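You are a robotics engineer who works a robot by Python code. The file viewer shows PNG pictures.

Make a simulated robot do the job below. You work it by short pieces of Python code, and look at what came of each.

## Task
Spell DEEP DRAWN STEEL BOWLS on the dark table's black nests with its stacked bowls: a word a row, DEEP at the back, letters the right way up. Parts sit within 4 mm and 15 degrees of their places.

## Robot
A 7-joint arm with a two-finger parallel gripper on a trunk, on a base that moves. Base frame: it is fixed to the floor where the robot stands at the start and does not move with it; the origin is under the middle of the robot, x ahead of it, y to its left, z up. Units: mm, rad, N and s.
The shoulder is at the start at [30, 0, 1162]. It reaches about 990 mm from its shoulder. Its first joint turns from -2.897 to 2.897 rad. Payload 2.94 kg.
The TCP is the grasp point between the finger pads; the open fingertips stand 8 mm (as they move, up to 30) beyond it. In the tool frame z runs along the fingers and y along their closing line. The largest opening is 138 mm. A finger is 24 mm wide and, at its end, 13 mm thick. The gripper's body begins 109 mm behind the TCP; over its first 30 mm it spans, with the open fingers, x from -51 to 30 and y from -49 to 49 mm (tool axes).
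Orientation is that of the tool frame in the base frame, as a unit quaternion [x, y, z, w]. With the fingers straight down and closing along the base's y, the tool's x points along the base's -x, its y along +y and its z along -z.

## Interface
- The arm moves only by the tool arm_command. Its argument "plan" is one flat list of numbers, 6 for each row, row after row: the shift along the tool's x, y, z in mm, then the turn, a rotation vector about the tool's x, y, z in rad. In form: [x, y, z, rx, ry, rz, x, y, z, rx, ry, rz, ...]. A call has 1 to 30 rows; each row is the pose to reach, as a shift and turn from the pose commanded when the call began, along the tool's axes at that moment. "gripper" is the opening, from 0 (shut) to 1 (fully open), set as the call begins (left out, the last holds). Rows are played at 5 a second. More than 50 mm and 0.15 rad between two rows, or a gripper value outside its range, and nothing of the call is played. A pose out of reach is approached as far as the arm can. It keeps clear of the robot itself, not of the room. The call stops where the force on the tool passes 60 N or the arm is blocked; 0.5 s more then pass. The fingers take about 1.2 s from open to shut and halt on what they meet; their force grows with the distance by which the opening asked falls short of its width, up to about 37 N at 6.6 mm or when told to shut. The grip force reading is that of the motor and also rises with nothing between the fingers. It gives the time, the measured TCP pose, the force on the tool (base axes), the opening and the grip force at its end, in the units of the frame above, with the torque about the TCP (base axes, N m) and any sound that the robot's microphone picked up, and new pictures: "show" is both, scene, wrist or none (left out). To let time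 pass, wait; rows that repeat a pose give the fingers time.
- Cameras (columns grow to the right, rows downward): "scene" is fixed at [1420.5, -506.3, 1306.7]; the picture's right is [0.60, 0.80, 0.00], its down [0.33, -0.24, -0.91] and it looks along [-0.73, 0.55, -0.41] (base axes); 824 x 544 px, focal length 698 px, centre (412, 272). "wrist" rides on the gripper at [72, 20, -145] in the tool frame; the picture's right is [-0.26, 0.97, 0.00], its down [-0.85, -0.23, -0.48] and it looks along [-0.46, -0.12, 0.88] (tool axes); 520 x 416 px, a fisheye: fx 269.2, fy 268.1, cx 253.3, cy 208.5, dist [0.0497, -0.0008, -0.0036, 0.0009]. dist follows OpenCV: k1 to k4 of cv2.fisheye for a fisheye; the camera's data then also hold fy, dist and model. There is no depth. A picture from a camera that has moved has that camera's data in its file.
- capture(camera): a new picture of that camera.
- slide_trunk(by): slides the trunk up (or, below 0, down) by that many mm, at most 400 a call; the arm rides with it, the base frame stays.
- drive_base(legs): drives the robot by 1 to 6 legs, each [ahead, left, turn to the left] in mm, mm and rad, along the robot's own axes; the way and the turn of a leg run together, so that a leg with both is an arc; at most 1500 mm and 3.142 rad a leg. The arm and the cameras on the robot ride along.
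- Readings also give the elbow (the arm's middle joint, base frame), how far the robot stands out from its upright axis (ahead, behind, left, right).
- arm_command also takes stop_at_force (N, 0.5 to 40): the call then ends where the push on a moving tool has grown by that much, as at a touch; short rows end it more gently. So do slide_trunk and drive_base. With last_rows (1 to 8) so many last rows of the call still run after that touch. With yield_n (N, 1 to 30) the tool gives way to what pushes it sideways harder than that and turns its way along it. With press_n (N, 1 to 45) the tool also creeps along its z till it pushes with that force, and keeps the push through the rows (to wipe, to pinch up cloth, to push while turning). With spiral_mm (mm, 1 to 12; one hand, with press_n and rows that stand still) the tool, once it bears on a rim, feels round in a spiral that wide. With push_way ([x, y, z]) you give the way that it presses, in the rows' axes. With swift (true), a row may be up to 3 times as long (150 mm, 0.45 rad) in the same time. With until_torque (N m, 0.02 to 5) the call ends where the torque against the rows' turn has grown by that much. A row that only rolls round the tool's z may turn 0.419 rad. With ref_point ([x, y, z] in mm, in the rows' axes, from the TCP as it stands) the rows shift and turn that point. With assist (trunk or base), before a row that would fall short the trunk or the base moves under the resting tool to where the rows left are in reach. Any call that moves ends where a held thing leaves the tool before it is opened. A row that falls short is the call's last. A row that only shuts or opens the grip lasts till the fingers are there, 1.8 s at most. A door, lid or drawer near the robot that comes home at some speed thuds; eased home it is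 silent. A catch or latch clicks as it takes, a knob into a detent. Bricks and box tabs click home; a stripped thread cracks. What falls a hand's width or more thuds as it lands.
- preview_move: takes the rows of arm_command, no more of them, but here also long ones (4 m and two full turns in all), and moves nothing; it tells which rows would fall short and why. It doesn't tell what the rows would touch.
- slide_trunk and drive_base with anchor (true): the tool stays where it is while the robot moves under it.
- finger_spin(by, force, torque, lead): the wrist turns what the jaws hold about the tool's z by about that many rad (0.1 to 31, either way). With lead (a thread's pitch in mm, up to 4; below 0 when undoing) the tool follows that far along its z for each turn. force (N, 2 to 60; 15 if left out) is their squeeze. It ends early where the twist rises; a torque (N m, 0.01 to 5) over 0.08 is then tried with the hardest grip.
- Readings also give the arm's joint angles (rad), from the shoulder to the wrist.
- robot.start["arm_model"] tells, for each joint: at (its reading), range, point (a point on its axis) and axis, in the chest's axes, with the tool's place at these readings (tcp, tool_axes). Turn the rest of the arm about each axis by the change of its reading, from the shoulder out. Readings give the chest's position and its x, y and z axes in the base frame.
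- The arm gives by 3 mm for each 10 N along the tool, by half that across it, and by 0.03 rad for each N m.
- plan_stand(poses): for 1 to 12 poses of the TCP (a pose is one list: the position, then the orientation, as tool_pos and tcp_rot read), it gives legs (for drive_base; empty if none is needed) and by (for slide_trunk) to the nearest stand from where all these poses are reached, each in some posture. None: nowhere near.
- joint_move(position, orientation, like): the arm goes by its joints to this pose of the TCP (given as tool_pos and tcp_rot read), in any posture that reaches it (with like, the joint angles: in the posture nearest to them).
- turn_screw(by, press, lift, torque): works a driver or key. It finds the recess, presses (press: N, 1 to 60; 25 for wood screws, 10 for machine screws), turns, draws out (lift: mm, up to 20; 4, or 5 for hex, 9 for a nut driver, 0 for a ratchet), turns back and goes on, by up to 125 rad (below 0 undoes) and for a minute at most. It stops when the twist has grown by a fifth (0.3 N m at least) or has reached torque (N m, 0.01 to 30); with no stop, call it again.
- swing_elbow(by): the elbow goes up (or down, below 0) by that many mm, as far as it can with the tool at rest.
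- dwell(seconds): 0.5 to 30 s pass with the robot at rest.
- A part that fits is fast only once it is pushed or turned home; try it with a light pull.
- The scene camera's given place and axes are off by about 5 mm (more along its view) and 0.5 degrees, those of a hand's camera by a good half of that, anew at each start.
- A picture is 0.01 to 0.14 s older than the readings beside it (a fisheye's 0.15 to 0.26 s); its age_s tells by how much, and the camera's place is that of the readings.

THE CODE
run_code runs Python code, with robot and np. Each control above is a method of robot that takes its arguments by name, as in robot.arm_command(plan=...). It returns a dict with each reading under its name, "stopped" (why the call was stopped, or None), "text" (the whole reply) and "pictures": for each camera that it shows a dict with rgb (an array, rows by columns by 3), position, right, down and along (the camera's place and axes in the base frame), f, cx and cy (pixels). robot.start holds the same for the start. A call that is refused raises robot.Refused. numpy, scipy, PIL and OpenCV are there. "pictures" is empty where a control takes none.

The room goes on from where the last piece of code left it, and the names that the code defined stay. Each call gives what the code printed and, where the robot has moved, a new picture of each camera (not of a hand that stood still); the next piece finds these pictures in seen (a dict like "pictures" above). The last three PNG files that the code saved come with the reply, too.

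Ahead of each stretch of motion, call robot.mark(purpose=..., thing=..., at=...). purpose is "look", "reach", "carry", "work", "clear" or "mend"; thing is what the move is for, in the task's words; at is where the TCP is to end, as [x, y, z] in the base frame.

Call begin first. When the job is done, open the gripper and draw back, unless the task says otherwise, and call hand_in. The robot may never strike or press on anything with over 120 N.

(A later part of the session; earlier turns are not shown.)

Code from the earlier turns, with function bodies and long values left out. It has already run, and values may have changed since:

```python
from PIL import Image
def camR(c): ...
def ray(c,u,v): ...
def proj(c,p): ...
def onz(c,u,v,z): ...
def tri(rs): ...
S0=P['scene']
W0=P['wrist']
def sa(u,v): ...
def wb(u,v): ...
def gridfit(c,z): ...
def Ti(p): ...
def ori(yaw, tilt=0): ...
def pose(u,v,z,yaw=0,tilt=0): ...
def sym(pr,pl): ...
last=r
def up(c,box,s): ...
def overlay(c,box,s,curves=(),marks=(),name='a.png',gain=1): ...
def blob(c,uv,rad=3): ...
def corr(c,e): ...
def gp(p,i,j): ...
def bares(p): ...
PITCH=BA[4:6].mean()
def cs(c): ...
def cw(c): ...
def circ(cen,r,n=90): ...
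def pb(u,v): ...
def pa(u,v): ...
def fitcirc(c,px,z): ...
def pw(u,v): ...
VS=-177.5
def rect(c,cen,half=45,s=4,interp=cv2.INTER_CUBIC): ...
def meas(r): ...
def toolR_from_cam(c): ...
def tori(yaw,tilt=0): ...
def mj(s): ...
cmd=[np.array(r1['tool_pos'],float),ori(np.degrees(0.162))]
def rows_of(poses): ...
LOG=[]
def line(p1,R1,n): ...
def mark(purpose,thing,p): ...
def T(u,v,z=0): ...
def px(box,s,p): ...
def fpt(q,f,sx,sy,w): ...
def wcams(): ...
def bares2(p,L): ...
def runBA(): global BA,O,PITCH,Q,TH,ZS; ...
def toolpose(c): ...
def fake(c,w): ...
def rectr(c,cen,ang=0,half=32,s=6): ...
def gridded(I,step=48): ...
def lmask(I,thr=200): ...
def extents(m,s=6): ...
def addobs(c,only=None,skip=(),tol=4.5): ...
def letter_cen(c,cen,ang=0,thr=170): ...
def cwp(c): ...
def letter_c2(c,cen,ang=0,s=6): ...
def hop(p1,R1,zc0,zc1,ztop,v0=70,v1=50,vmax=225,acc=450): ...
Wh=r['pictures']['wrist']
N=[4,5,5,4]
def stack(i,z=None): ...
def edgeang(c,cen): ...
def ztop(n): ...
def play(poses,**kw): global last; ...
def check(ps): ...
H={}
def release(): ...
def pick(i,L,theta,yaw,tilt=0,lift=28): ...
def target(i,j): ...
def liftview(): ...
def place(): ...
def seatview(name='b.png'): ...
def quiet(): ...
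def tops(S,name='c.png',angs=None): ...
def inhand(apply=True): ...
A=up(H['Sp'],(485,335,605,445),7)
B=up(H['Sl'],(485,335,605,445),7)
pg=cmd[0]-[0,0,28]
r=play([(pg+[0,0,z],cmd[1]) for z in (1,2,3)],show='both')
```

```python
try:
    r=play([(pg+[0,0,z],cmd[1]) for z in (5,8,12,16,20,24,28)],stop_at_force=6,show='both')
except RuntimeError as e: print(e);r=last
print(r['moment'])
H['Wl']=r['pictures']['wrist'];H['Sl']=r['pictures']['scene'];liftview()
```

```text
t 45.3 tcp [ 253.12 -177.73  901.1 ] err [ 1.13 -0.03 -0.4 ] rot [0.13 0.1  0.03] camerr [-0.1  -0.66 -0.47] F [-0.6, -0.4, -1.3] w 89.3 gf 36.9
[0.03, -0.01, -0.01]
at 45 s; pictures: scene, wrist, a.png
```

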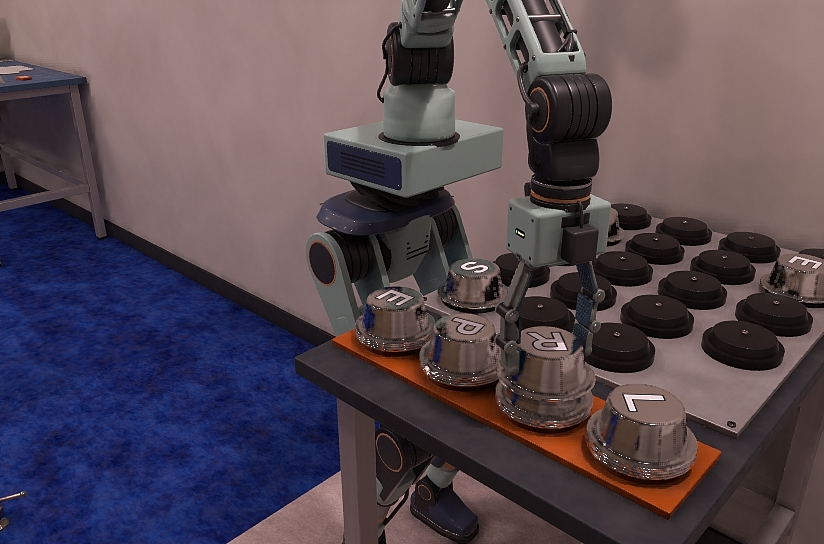

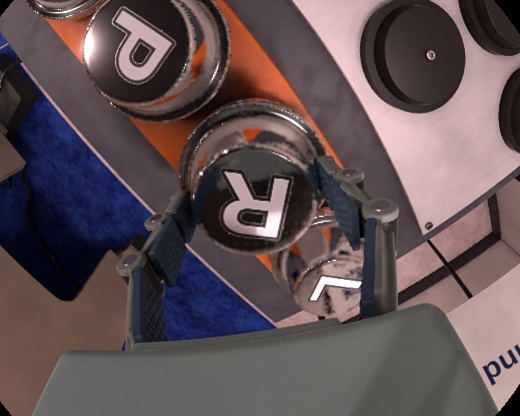

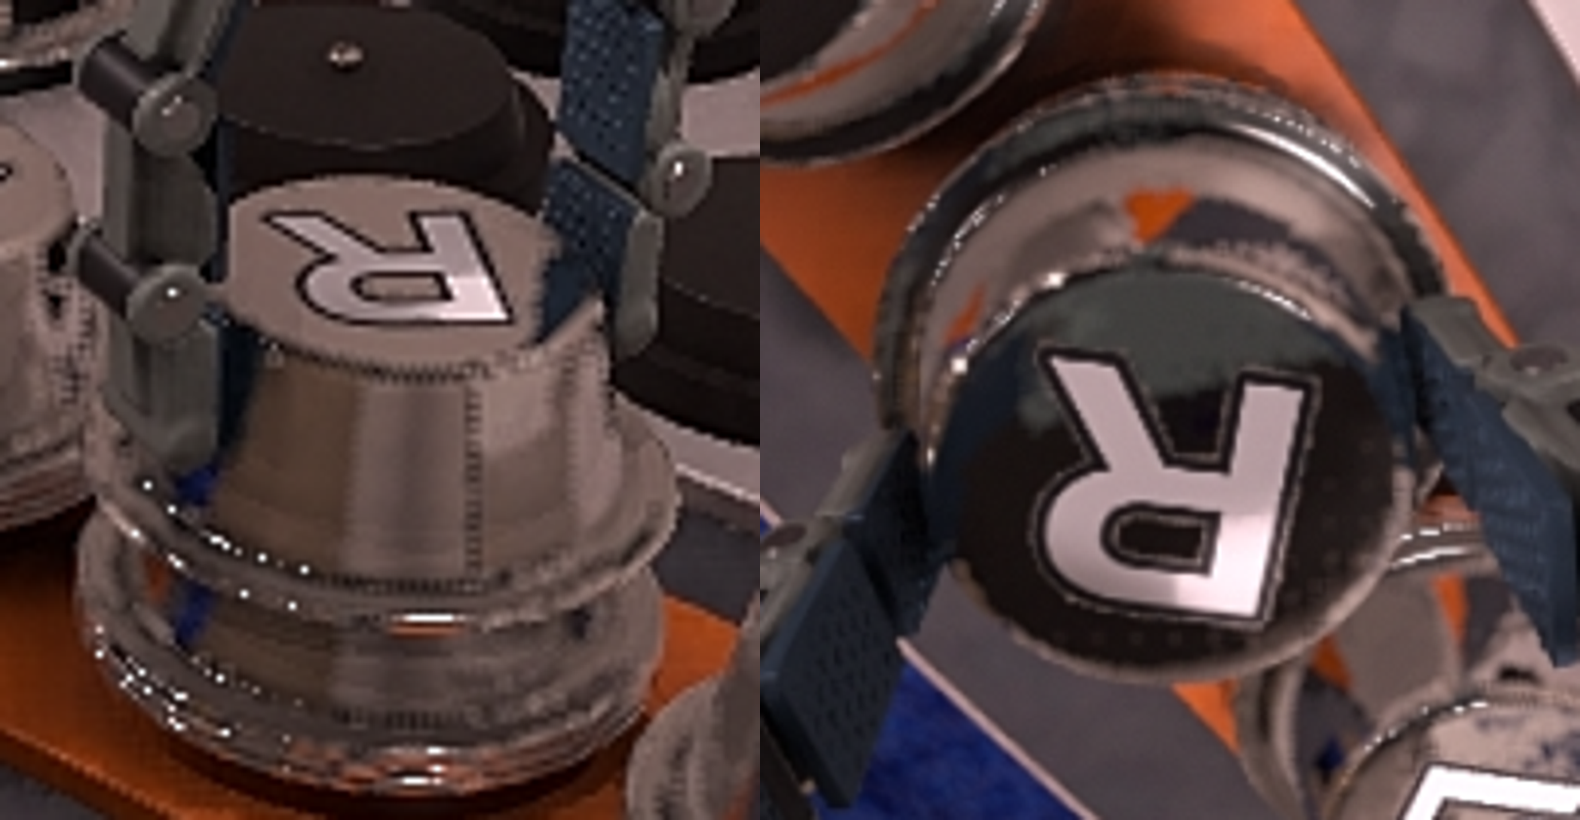

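```python
N[2]-=1
GRIP=79/138
def pick(i,L,theta,yaw,tilt=0):
    top=stack(i);R=tori(yaw,tilt)
    pt=top+[0,0,-25.5]-R.apply([0,0,26.5])
    hi=max(ztop(max(N)),862)
    ps=hop(pt,R,max(cmd[0][2]+26,888),top[2]+30,hi+46,v0=80,v1=55);check(ps)
    mark('reach','bowl '+L,pt)
    r=play(ps)
    assert np.linalg.norm(r['ft_force'])<5 and np.linalg.norm(meas(r)[0]-pt)<6
    r=play([tuple(cmd)],gripper=GRIP,show='wrist')
    pa_=(toolpose(r['pictures']['wrist'])[0]+pt)/2
    off=R.inv().apply(top-pa_);off[1]=0
    H.update(L=L,theta=theta,yaw=yaw,tilt=tilt,off=off,i=i,Wg=r['pictures']['wrist'],top=top,w=r['gripper_width'])
    assert 86.5<r['gripper_width']<93,r['gripper_width']
    mark('carry','bowl '+L,target(*H['nest'])[0])
    r=play([(pt+[0,0,z],R) for z in (1,2.5,4.5,7.5,12,19,28)],show='both')
    H['Wl']=r['pictures']['wrist'];H['Sl']=r['pictures']['scene']
    liftview()
    assert abs(r['gripper_width']-H['w'])<1.5 and r['finger_force']>25,'slipped'
    N[i]-=1
    inhand()
    return r
inhand()
mark('carry','bowl R',target(*H['nest'])[0])
ok=place();seatview();tops(H['Sp'])
if ok:
    release();H['nest']=(3,1);pick(1,'P',14,5)
```

```text
letter h 41.8 off [-1.27  0.    1.29] was [0.27 0.   0.59] edge -42.9
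t 49.4 tcp [251.65 378.12 864.3 ] err [0.69 0.74 1.41] rot [ 0.11  0.03 -0.42] camerr [-0.45 -0.9   0.92] F [-0.3, 0.2, 3.5] w 89.3 gf 36.8
edge angles {0: 4.4, 1: 15.3, 2: 37.3, 3: 40.1}
t 49.9 tcp [251.16 377.6  862.3 ] err [ 0.29  0.14 -0.59] rot [ 0.08  0.14 -0.42] F [-0.6, -0.6, 0.2] w 106.0 gf 0.1
    ['mean force: [-0.06, 0.08, 1.24]']
t 53.9 tcp [ 126.04 -177.05  873.6 ] err [-0.04  0.45  0.1 ] rot [0.21 0.14 0.15] F [-0.1, 0.0, 0.4] w 106.0 gf 0.1
t 54.7 tcp [ 126.12 -177.16  874.  ] err [0.06 0.35 0.5 ] rot [ 0.21  0.14 -0.32] camerr [-0.05  1.24  0.09] F [-0.4, -0.3, 1.6] w 90.0 gf 35.7
    ['mean force: [0.23, -0.61, 0.48]']
t 56.6 tcp [ 126.91 -177.3   901.1 ] err [ 0.86  0.35 -0.4 ] rot [ 0.21  0.14 -0.32] camerr [ 0.73  1.9  -0.13] F [0.5, -0.2, -0.9] w 90.0 gf 35.8
letter h 41.5 off [-0.79  0.   -0.35] was [0.14 0.   1.04] edge 12.9
at 57 s; pictures: scene, wrist, b.png, c.png, a.png
```

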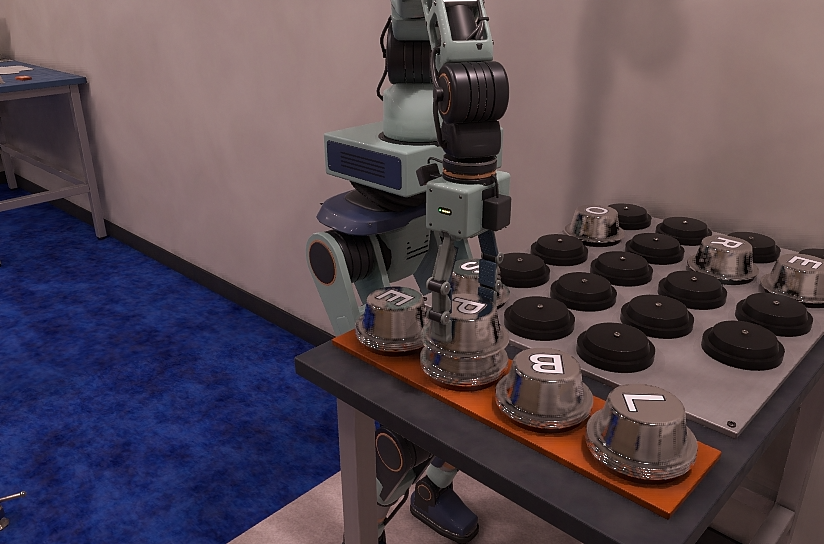

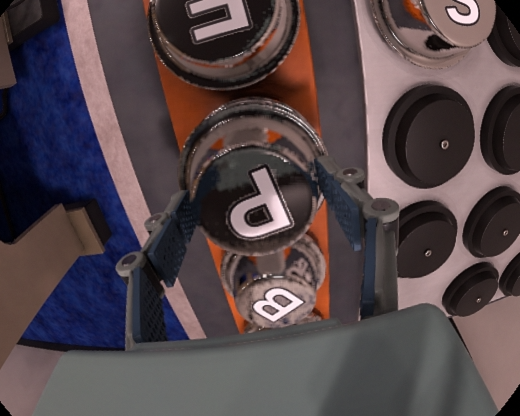

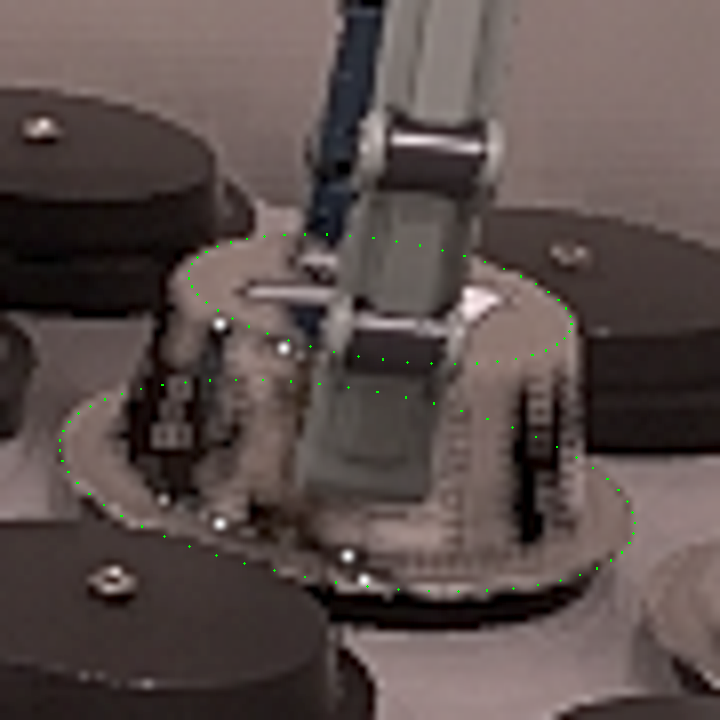

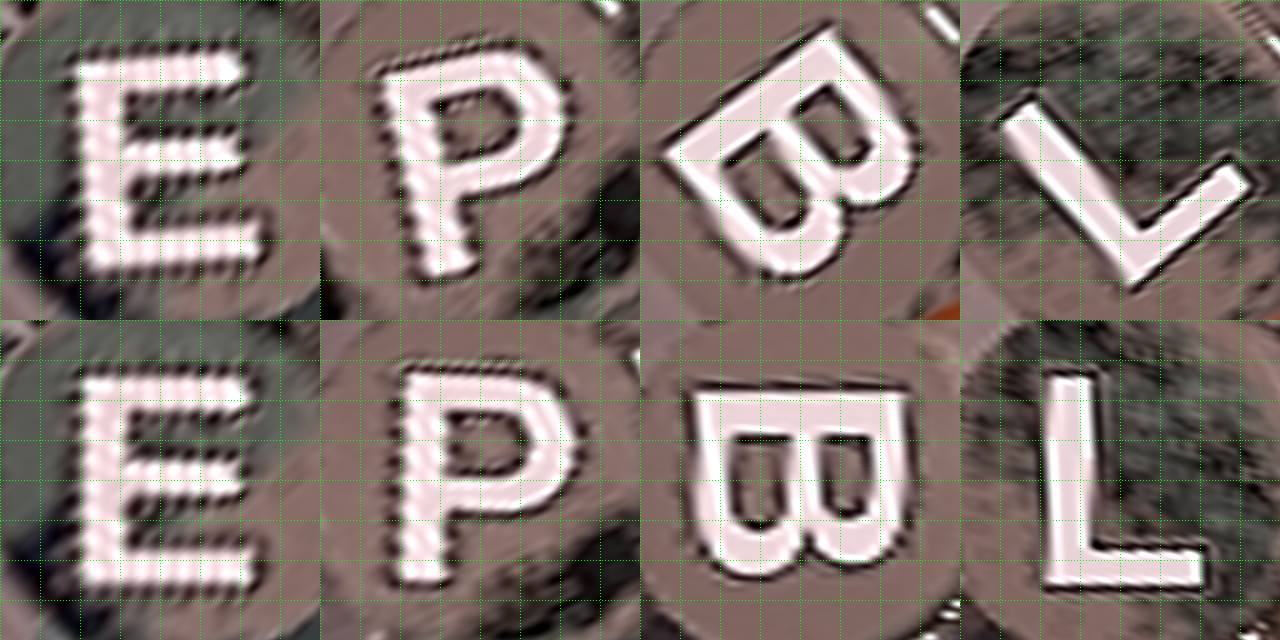

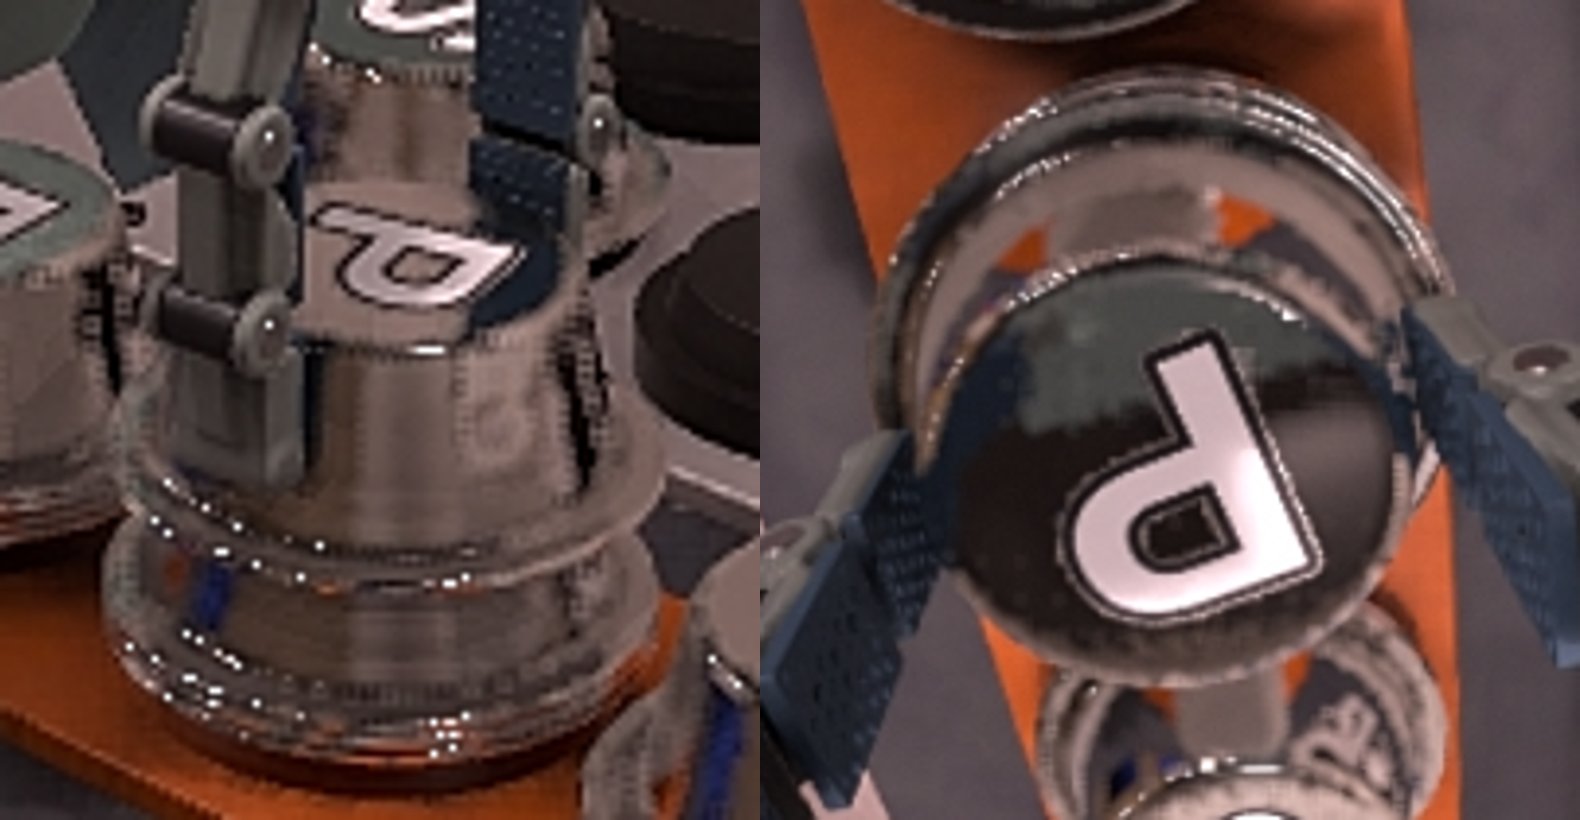

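```python
print('baseboard',[Ti(onz(cw(Wh),*px((80,0),3,p),0)) for p in [(958,60),(965,165)]])
def cycle(i,L,theta,yaw,nest,tilt=0):
    ok=place();seatview();tops(H['Sp'])
    assert ok
    release();H['nest']=nest;pick(i,L,theta,yaw,tilt)
H['theta']=13.5
cycle(3,'L',40,14,(1,0))
```

```text
baseboard [array([-245.08,  596.1 ,    0.  ]), array([-105.44,  592.53,    0.  ])]
t 60.0 tcp [378.66 124.28 862.8 ] err [ 1.72 -1.57  1.55] rot [ 0.23 -0.11  0.2 ] camerr [ 1.72 -2.35  1.57] F [-0.2, -0.4, 1.8] w 90.0 gf 35.7
edge angles {0: 4.4, 1: -3.0, 2: 37.4, 3: 40.2}
t 60.5 tcp [379.55 123.51 862.  ] err [ 2.72 -2.17  0.75] rot [-0.12  0.23 -0.15] F [-0.7, -0.5, 1.2] w 105.7 gf 0.0
    ['mean force: [-0.15, -0.19, 1.23]']
t 63.4 tcp [ 378.3  -179.39  872.2 ] err [ 0.61 -1.81 -1.3 ] rot [-0.09  0.45  0.1 ] F [-0.3, 0.5, 0.2] w 105.7 gf 0.0
t 64.1 tcp [ 378.34 -179.2   872.5 ] err [ 0.61 -1.61 -1.  ] rot [0.02 0.47 0.1 ] camerr [ 0.02 -1.95 -0.85] F [0.1, -0.1, 0.5] w 90.2 gf 36.4
    ['mean force: [-0.21, 0.4, 0.07]']
t 66.0 tcp [ 380.01 -177.76  900.5 ] err [ 2.01  0.09 -1.  ] rot [-0.09  0.45  0.1 ] camerr [ 2.43 -0.55 -0.71] F [-0.2, -1.1, -1.5] w 90.2 gf 37.0
letter h 41.7 off [-1.11  0.   -1.11] was [-0.39  0.    0.58] edge 39.4
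at 66 s; pictures: scene, wrist, b.png, c.png, a.png
```

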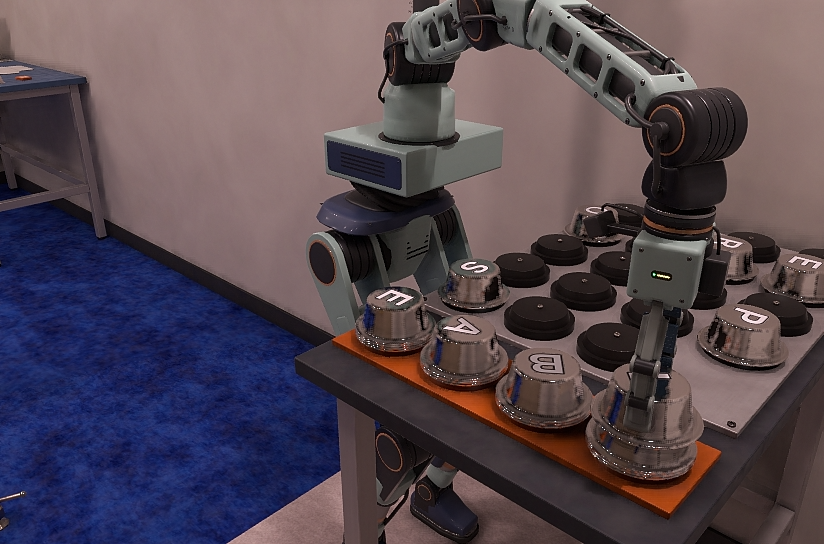

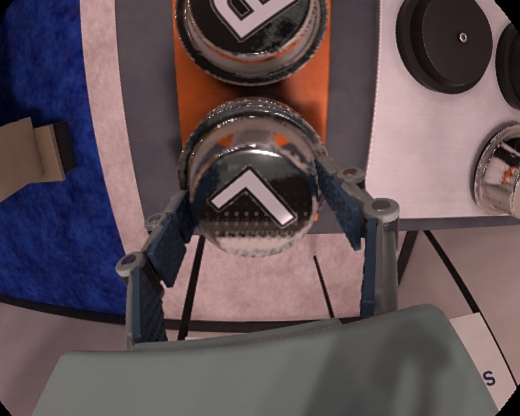

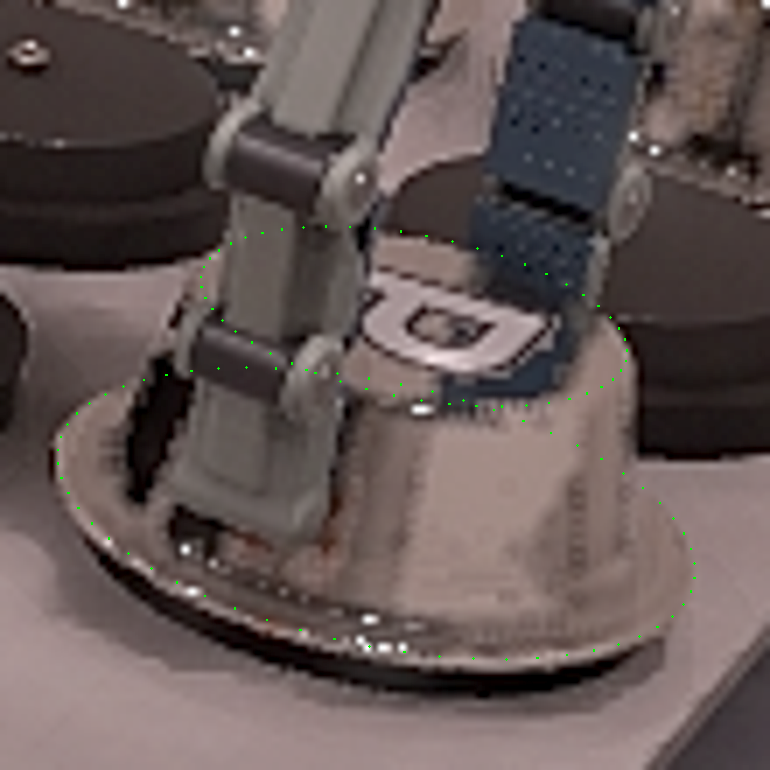

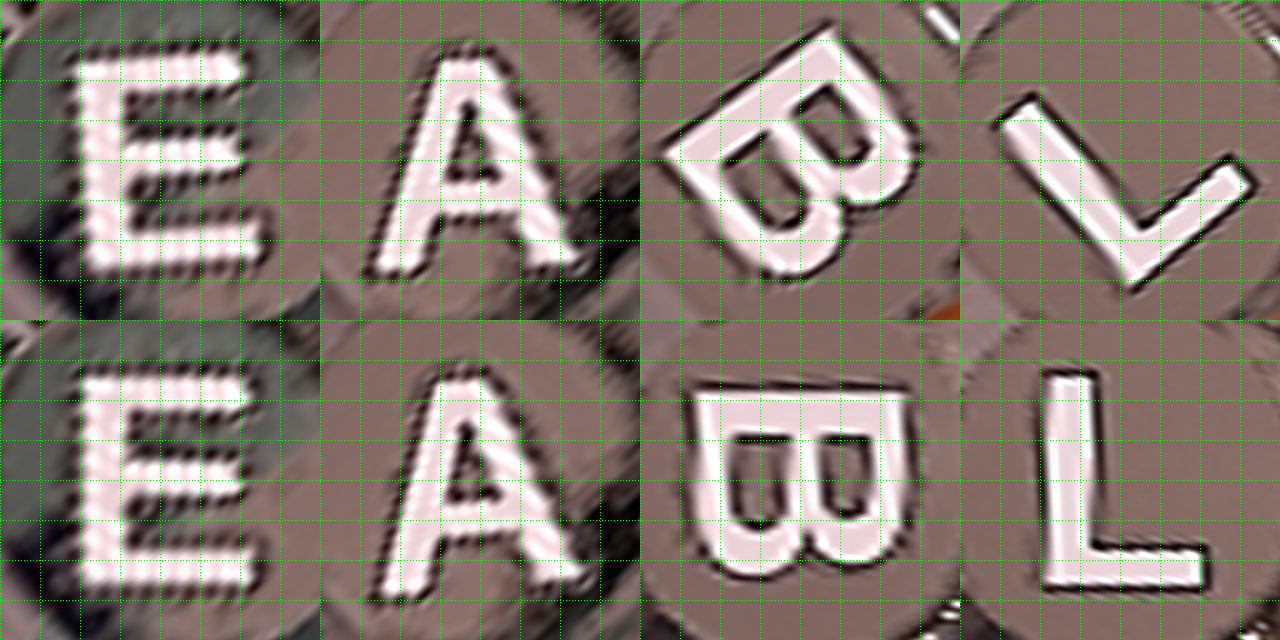

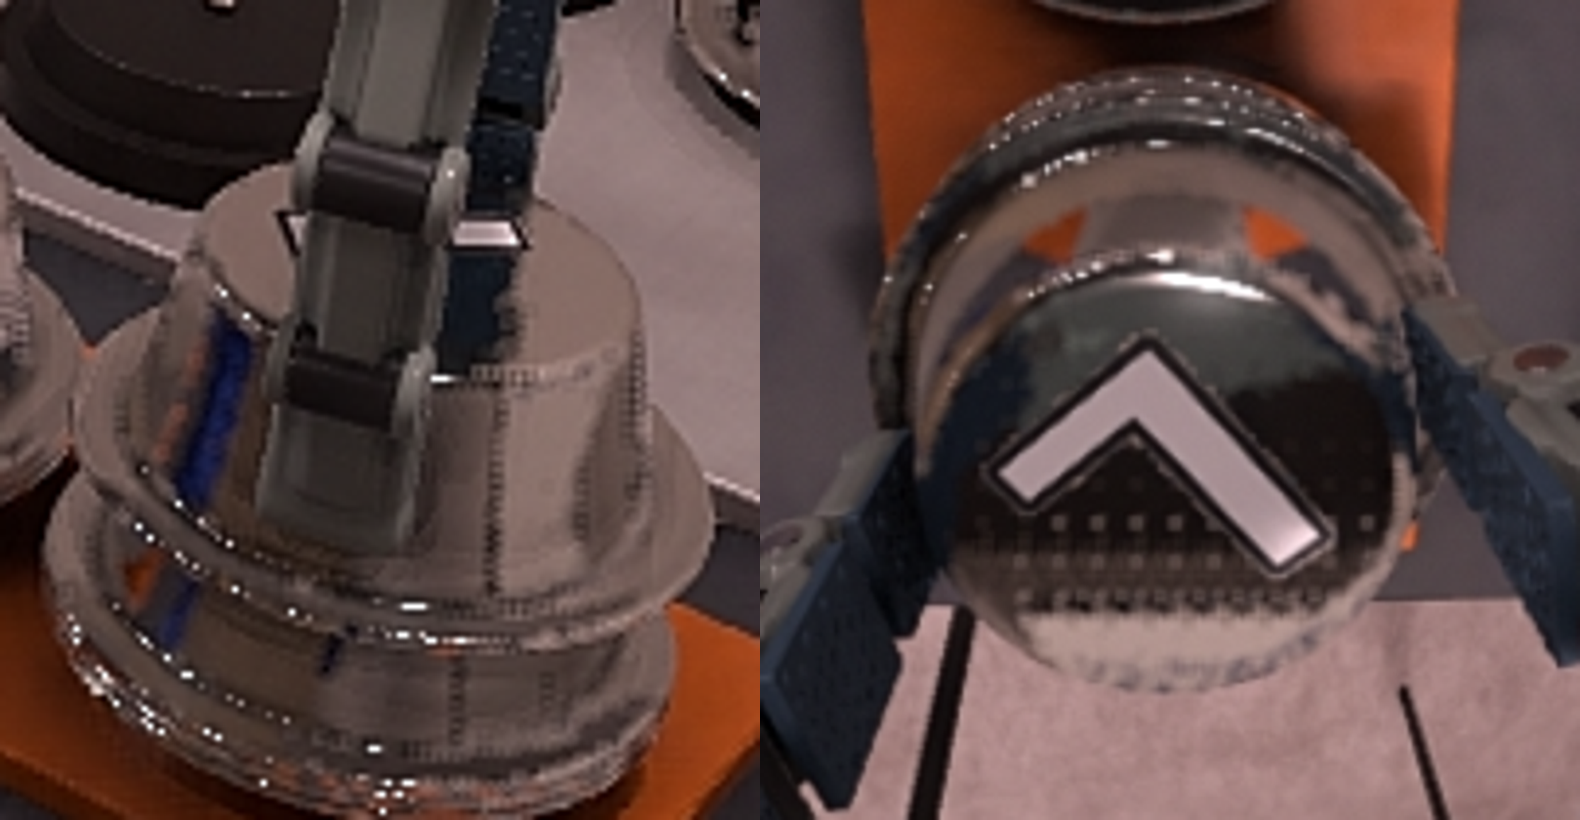

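```python
cmd[0]=cmd[0]+np.array([0.4,-0.5,0])
cycle(2,'B',-52.7,-24,(0,4))
```

```text
t 68.9 tcp [126.36  -1.48 862.8 ] err [ 1.67 -1.71  2.31] rot [0.05 0.34 0.22] camerr [ 0.81 -2.51  1.27] F [-0.8, 0.2, 8.2] w 90.2 gf 37.1
edge angles {0: 4.3, 1: -3.4, 2: 37.1, 3: 32.9}
t 69.9 tcp [126.48  -1.4  862.8 ] err [ 1.77 -1.61  2.31] rot [0.05 0.34 0.22] F [-0.5, -0.1, -0.6] w 105.8 gf 0.0
    ['mean force: [-0.04, -0.16, 0.09]']
t 72.4 tcp [ 253.77 -176.92  870.  ] err [1.63 0.87 0.  ] rot [-0.07  0.36  0.07] F [0.0, -0.4, -0.3] w 105.8 gf 0.1
t 73.1 tcp [ 253.62 -177.2   870.4 ] err [1.53 0.57 0.4 ] rot [-0.07  0.36 -0.05] camerr [0.75 0.41 0.8 ] F [0.1, -1.0, 1.3] w 89.2 gf 35.2
    ['mean force: [-0.14, -0.42, 0.58]']
t 74.9 tcp [ 251.73 -177.58  898.6 ] err [-0.27 -0.13  0.6 ] rot [-0.07  0.36 -0.05] camerr [-0.85 -0.15  1.36] F [0.1, -0.7, -0.2] w 89.2 gf 35.2
letter h 41.8 off [-1.68  0.    1.14] was [0.31 0.   1.4 ] edge 36.8
at 75 s; pictures: scene, wrist, b.png, c.png, a.png
```

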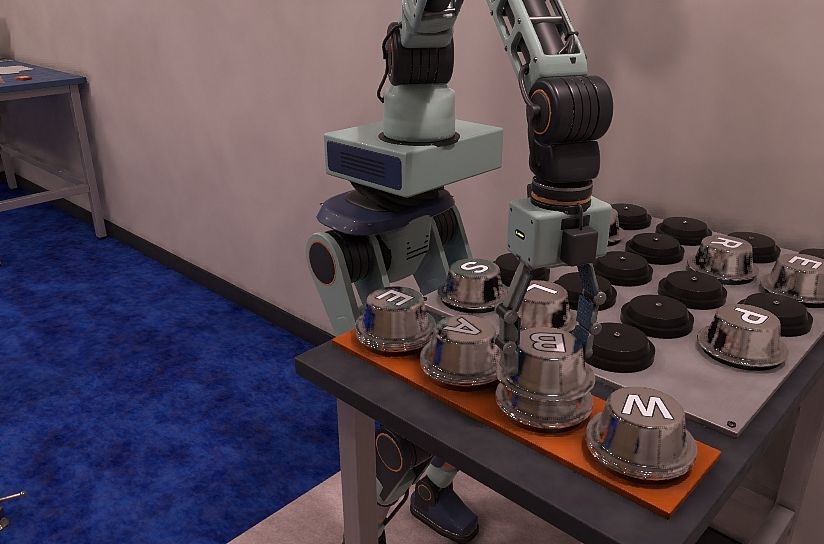

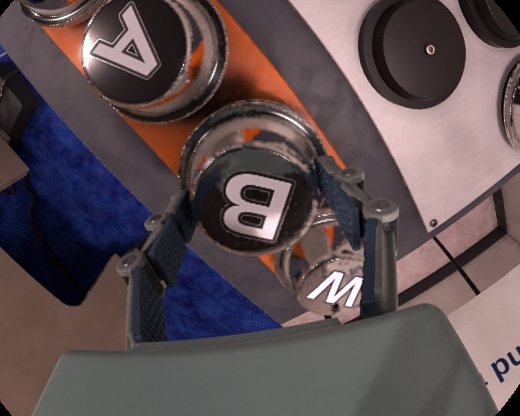

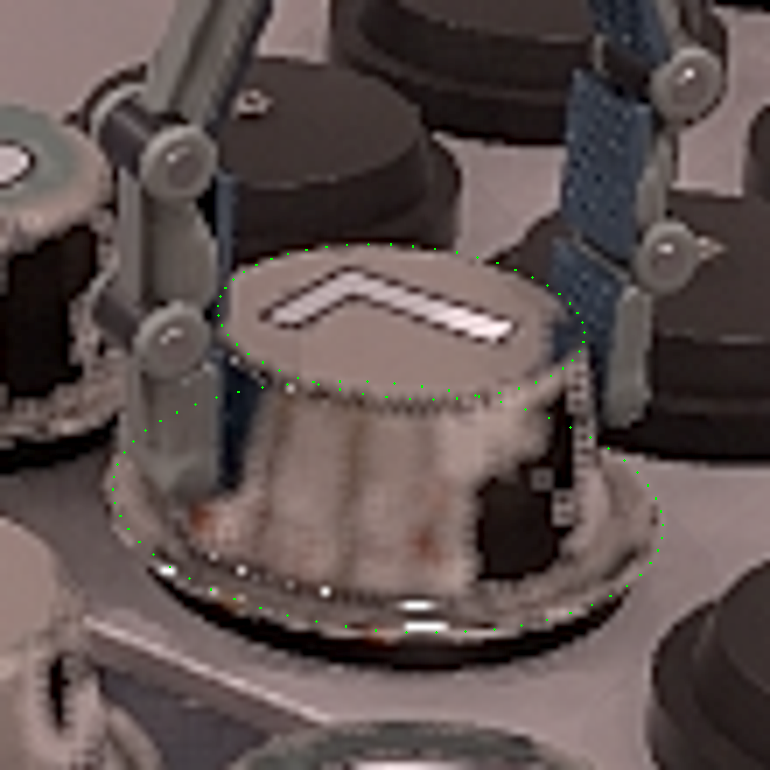

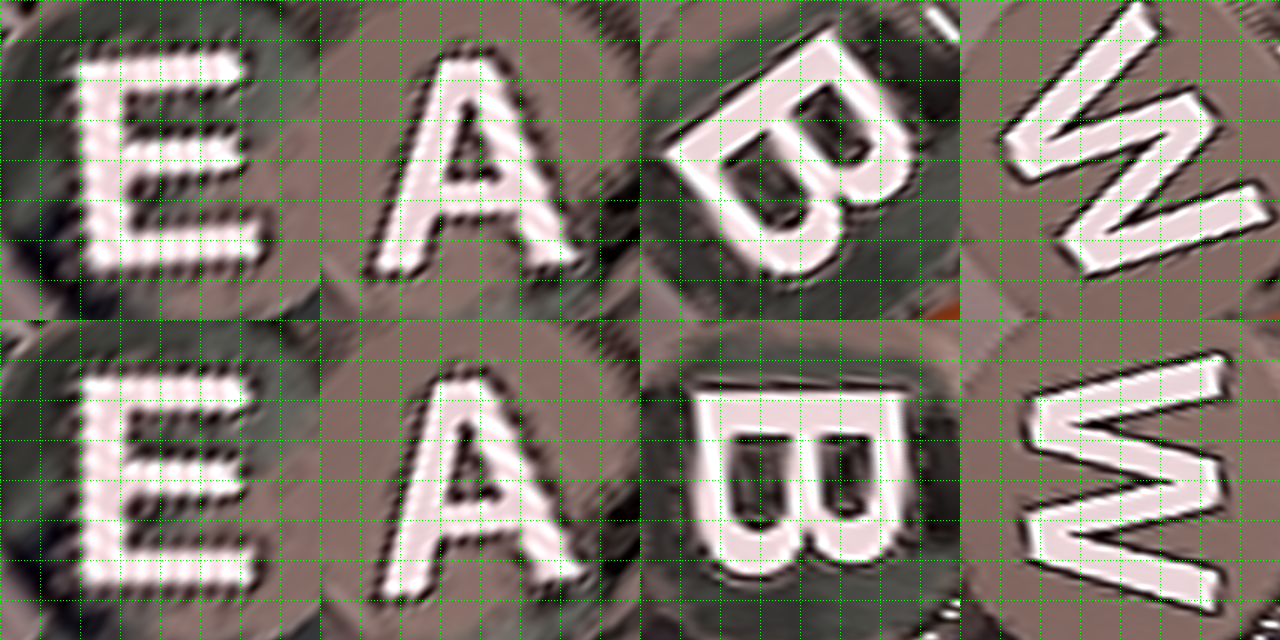

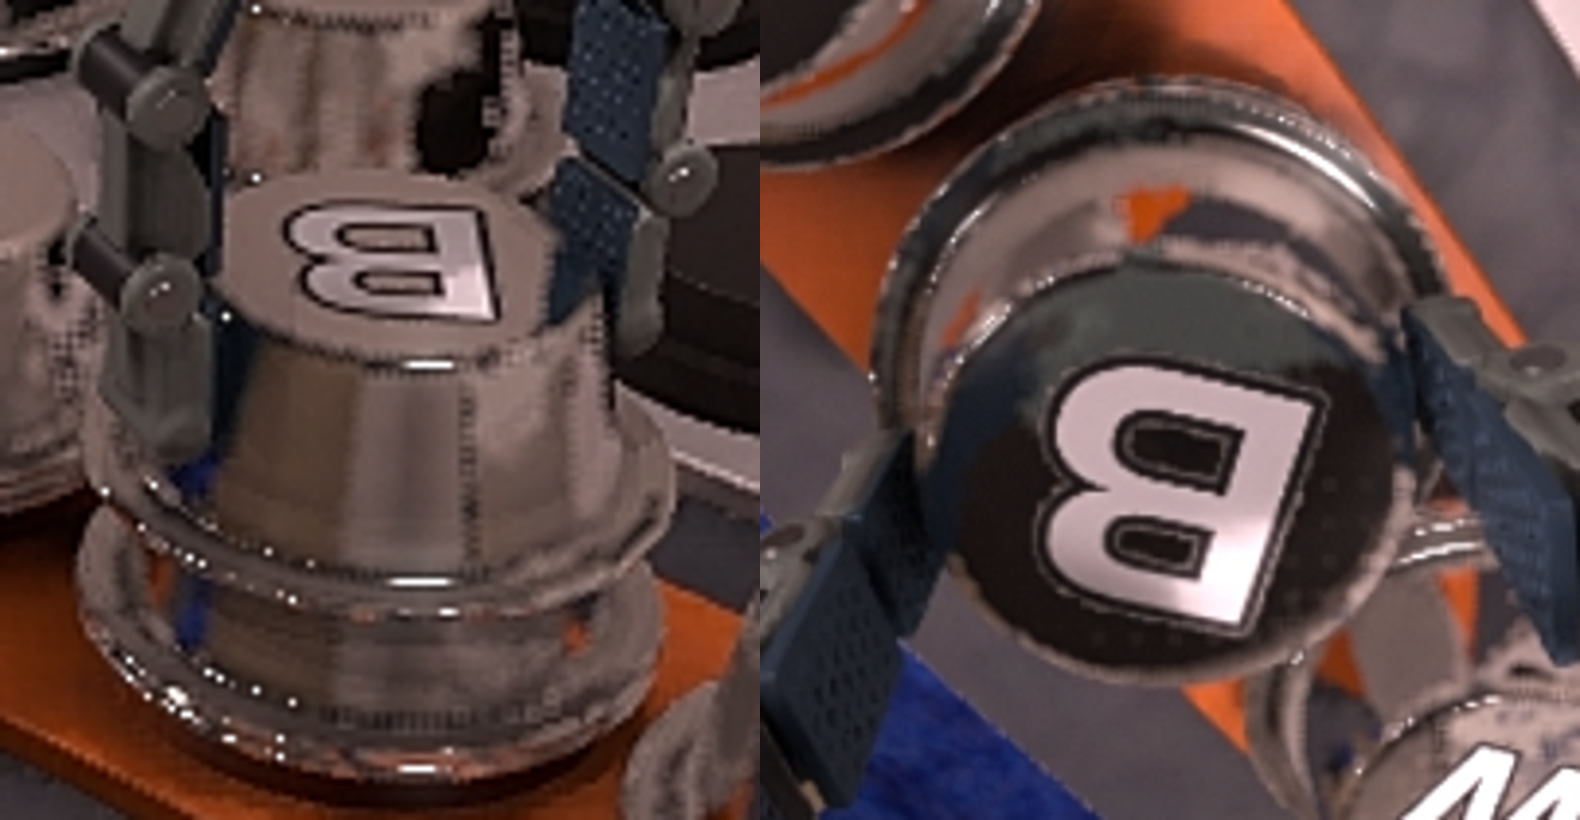

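```python
def target(i,j):
    R=tori(H['yaw']-H['theta'],H['tilt']);return T(PITCH*i,PITCH*j,862.2)-R.apply(H['off']),R
cycle(0,'E',4.4,8,(3,2))
```

```text
t 79.6 tcp [  0.2  505.39 863.  ] err [ 1.28  2.43 -0.34] rot [-0.04  0.11 -0.18] camerr [ 1.05  1.7  -0.02] F [0.1, -1.4, 1.0] w 89.2 gf 35.4
edge angles {0: 4.4, 1: -3.5, 2: -10.7, 3: 33.0}
t 80.4 tcp [  0.32 505.47 863.  ] err [ 1.38  2.53 -0.34] rot [-0.04  0.11 -0.18] F [0.4, 0.8, 0.5] w 106.1 gf 0.1
    ['mean force: [-0.28, 0.1, 0.13]']
Traceback (most recent call last):
  File "code36", line 4, in <module>
    cycle(0,'E',4.4,8,(3,2))
    ~~~~~^^^^^^^^^^^^^^^^^^^
  File "code34", line 6, in cycle
    release();H['nest']=nest;pick(i,L,theta,yaw,tilt)
                             ~~~~^^^^^^^^^^^^^^^^^^^^
  File "code33", line 8, in pick
    ps=hop(pt,R,max(cmd[0][2]+26,888),top[2]+30,hi+46,v0=80,v1=55);check(ps)
                                                                   ~~~~~^^^^
  File "code25", line 19, in check
    if not t.startswith('every row is in reach'): raise RuntimeError(t)
                                                  ^^^^^^^^^^^^^^^^^^^^^
RuntimeError: would fall short: row 9, 10, 11, 12, 13, 14, 15, 16, 17, 18, 19, 20, 21 (row 9: joint 4 at its end (1 is at the shoulder); short by 23.0 mm and 0.017 rad; another posture of the arm reaches the last pose; with assist the robot looks for a place from which the rows are in reach)
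at 80 s; pictures: scene, wrist, b.png, c.png
```

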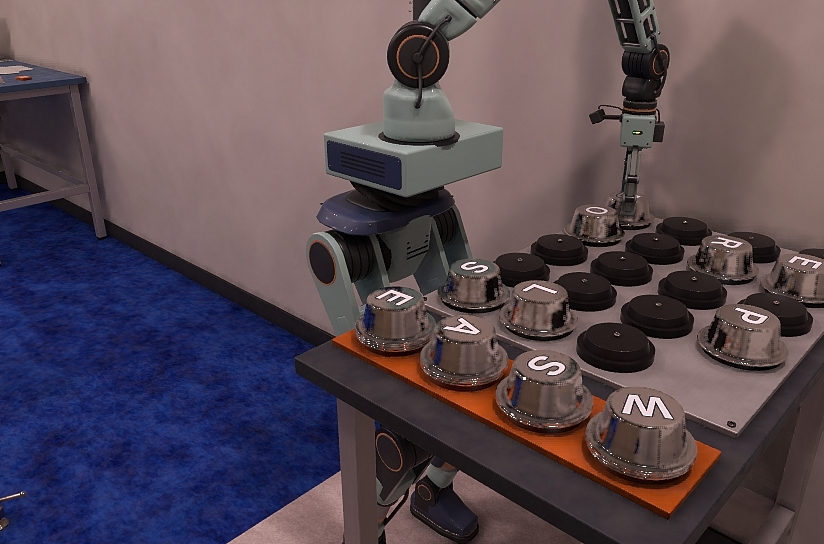

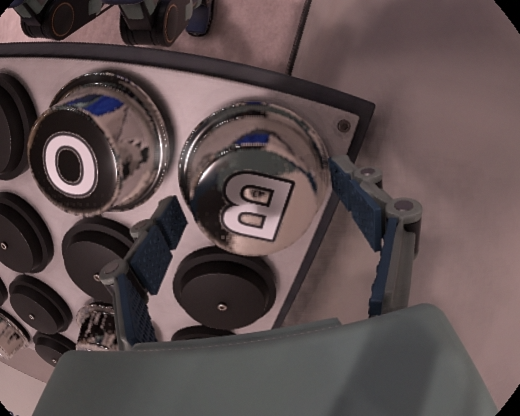

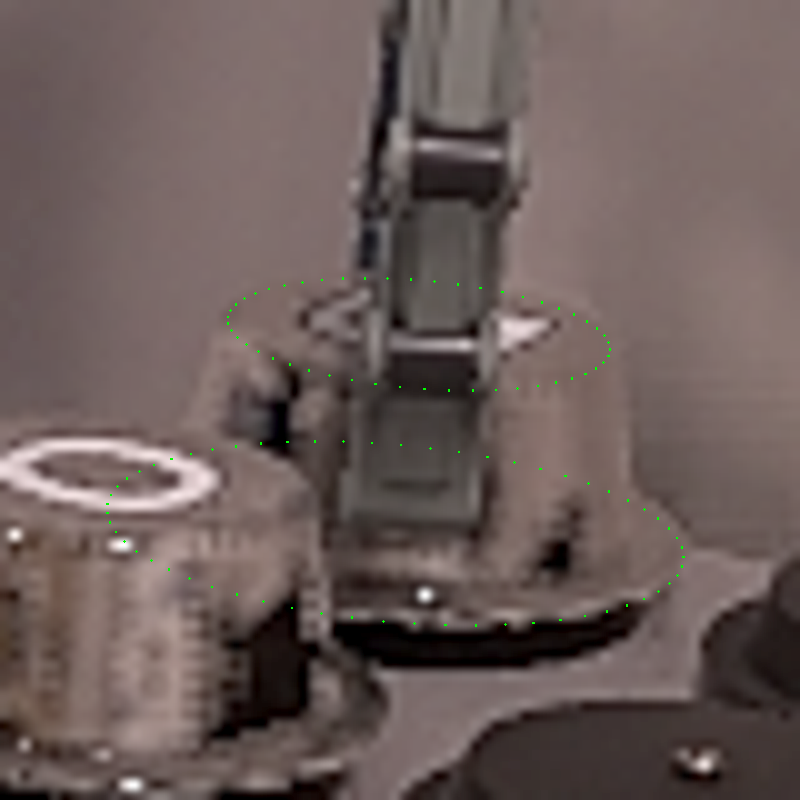

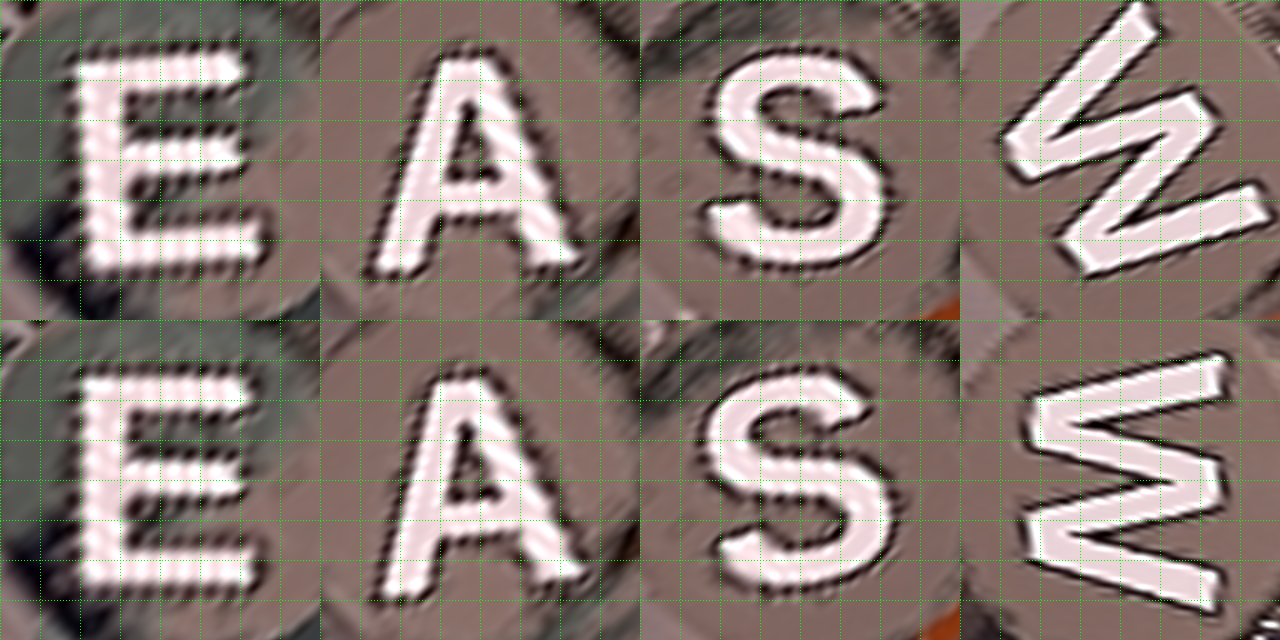

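```python
print('first S edge',edgeang(cs(S0),T(0,VS,876)))
SH=np.array(last['chest position'])+30*np.array(last['chest axes'][0])*[1,1,0]
SH=np.array(last['chest position'])+np.array([30*np.cos(.162),30*np.sin(.162),0]);print(Ti(SH))
def wdist(p,R): return np.linalg.norm(p-R.apply([0,0,272])-SH)
hop0=hop
def hop(p1,R1,*a,**k):
    ps=hop0(p1,R1,*a,**k);p0=cmd[0];d=(np.array(p1)-p0)*[1,1,0];L=np.linalg.norm(d);n=np.array([-d[1],d[0],0])/L
    if n@((p0+p1)/2-SH)<0: n=-n
    need=min(284,wdist(*cmd)-1,wdist(p1,R1)-1)
    for b in range(0,120,4):
        out=[(p+n*b*np.sin(np.pi*np.clip((p-p0)@d/L**2,0,1)),R) for p,R in ps]
        if min(wdist(*q) for q in out)>=need: break
    if b: print('bow',b)
    return out
pick(0,'E',4.4,8)
```

```text
first S edge -42.9
[-234.62  124.05 1163.2 ]
bow 52
t 85.0 tcp [   1.13 -176.75  873.3 ] err [ 0.98  0.94 -0.2 ] rot [ 0.08  0.24 -0.19] F [1.1, -0.9, -0.6] w 106.1 gf 0.0
t 85.8 tcp [   1.19 -176.96  873.7 ] err [1.08 0.74 0.2 ] rot [ 0.1   0.13 -0.19] camerr [-1.    0.07 -0.46] F [0.4, -0.3, 0.4] w 89.0 gf 33.1
    ['mean force: [0.35, -0.28, 0.33]']
t 87.7 tcp [   1.12 -177.96  903.  ] err [ 1.18 -0.26  1.5 ] rot [-0.02  0.11 -0.08] camerr [-0.71 -0.42  1.03] F [0.9, 0.1, -1.1] w 89.0 gf 32.9
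letter h 46.7 off [1.37 0.   0.81] was [-0.47  0.    0.77] edge 4.5
at 88 s; pictures: scene, wrist, a.png
```

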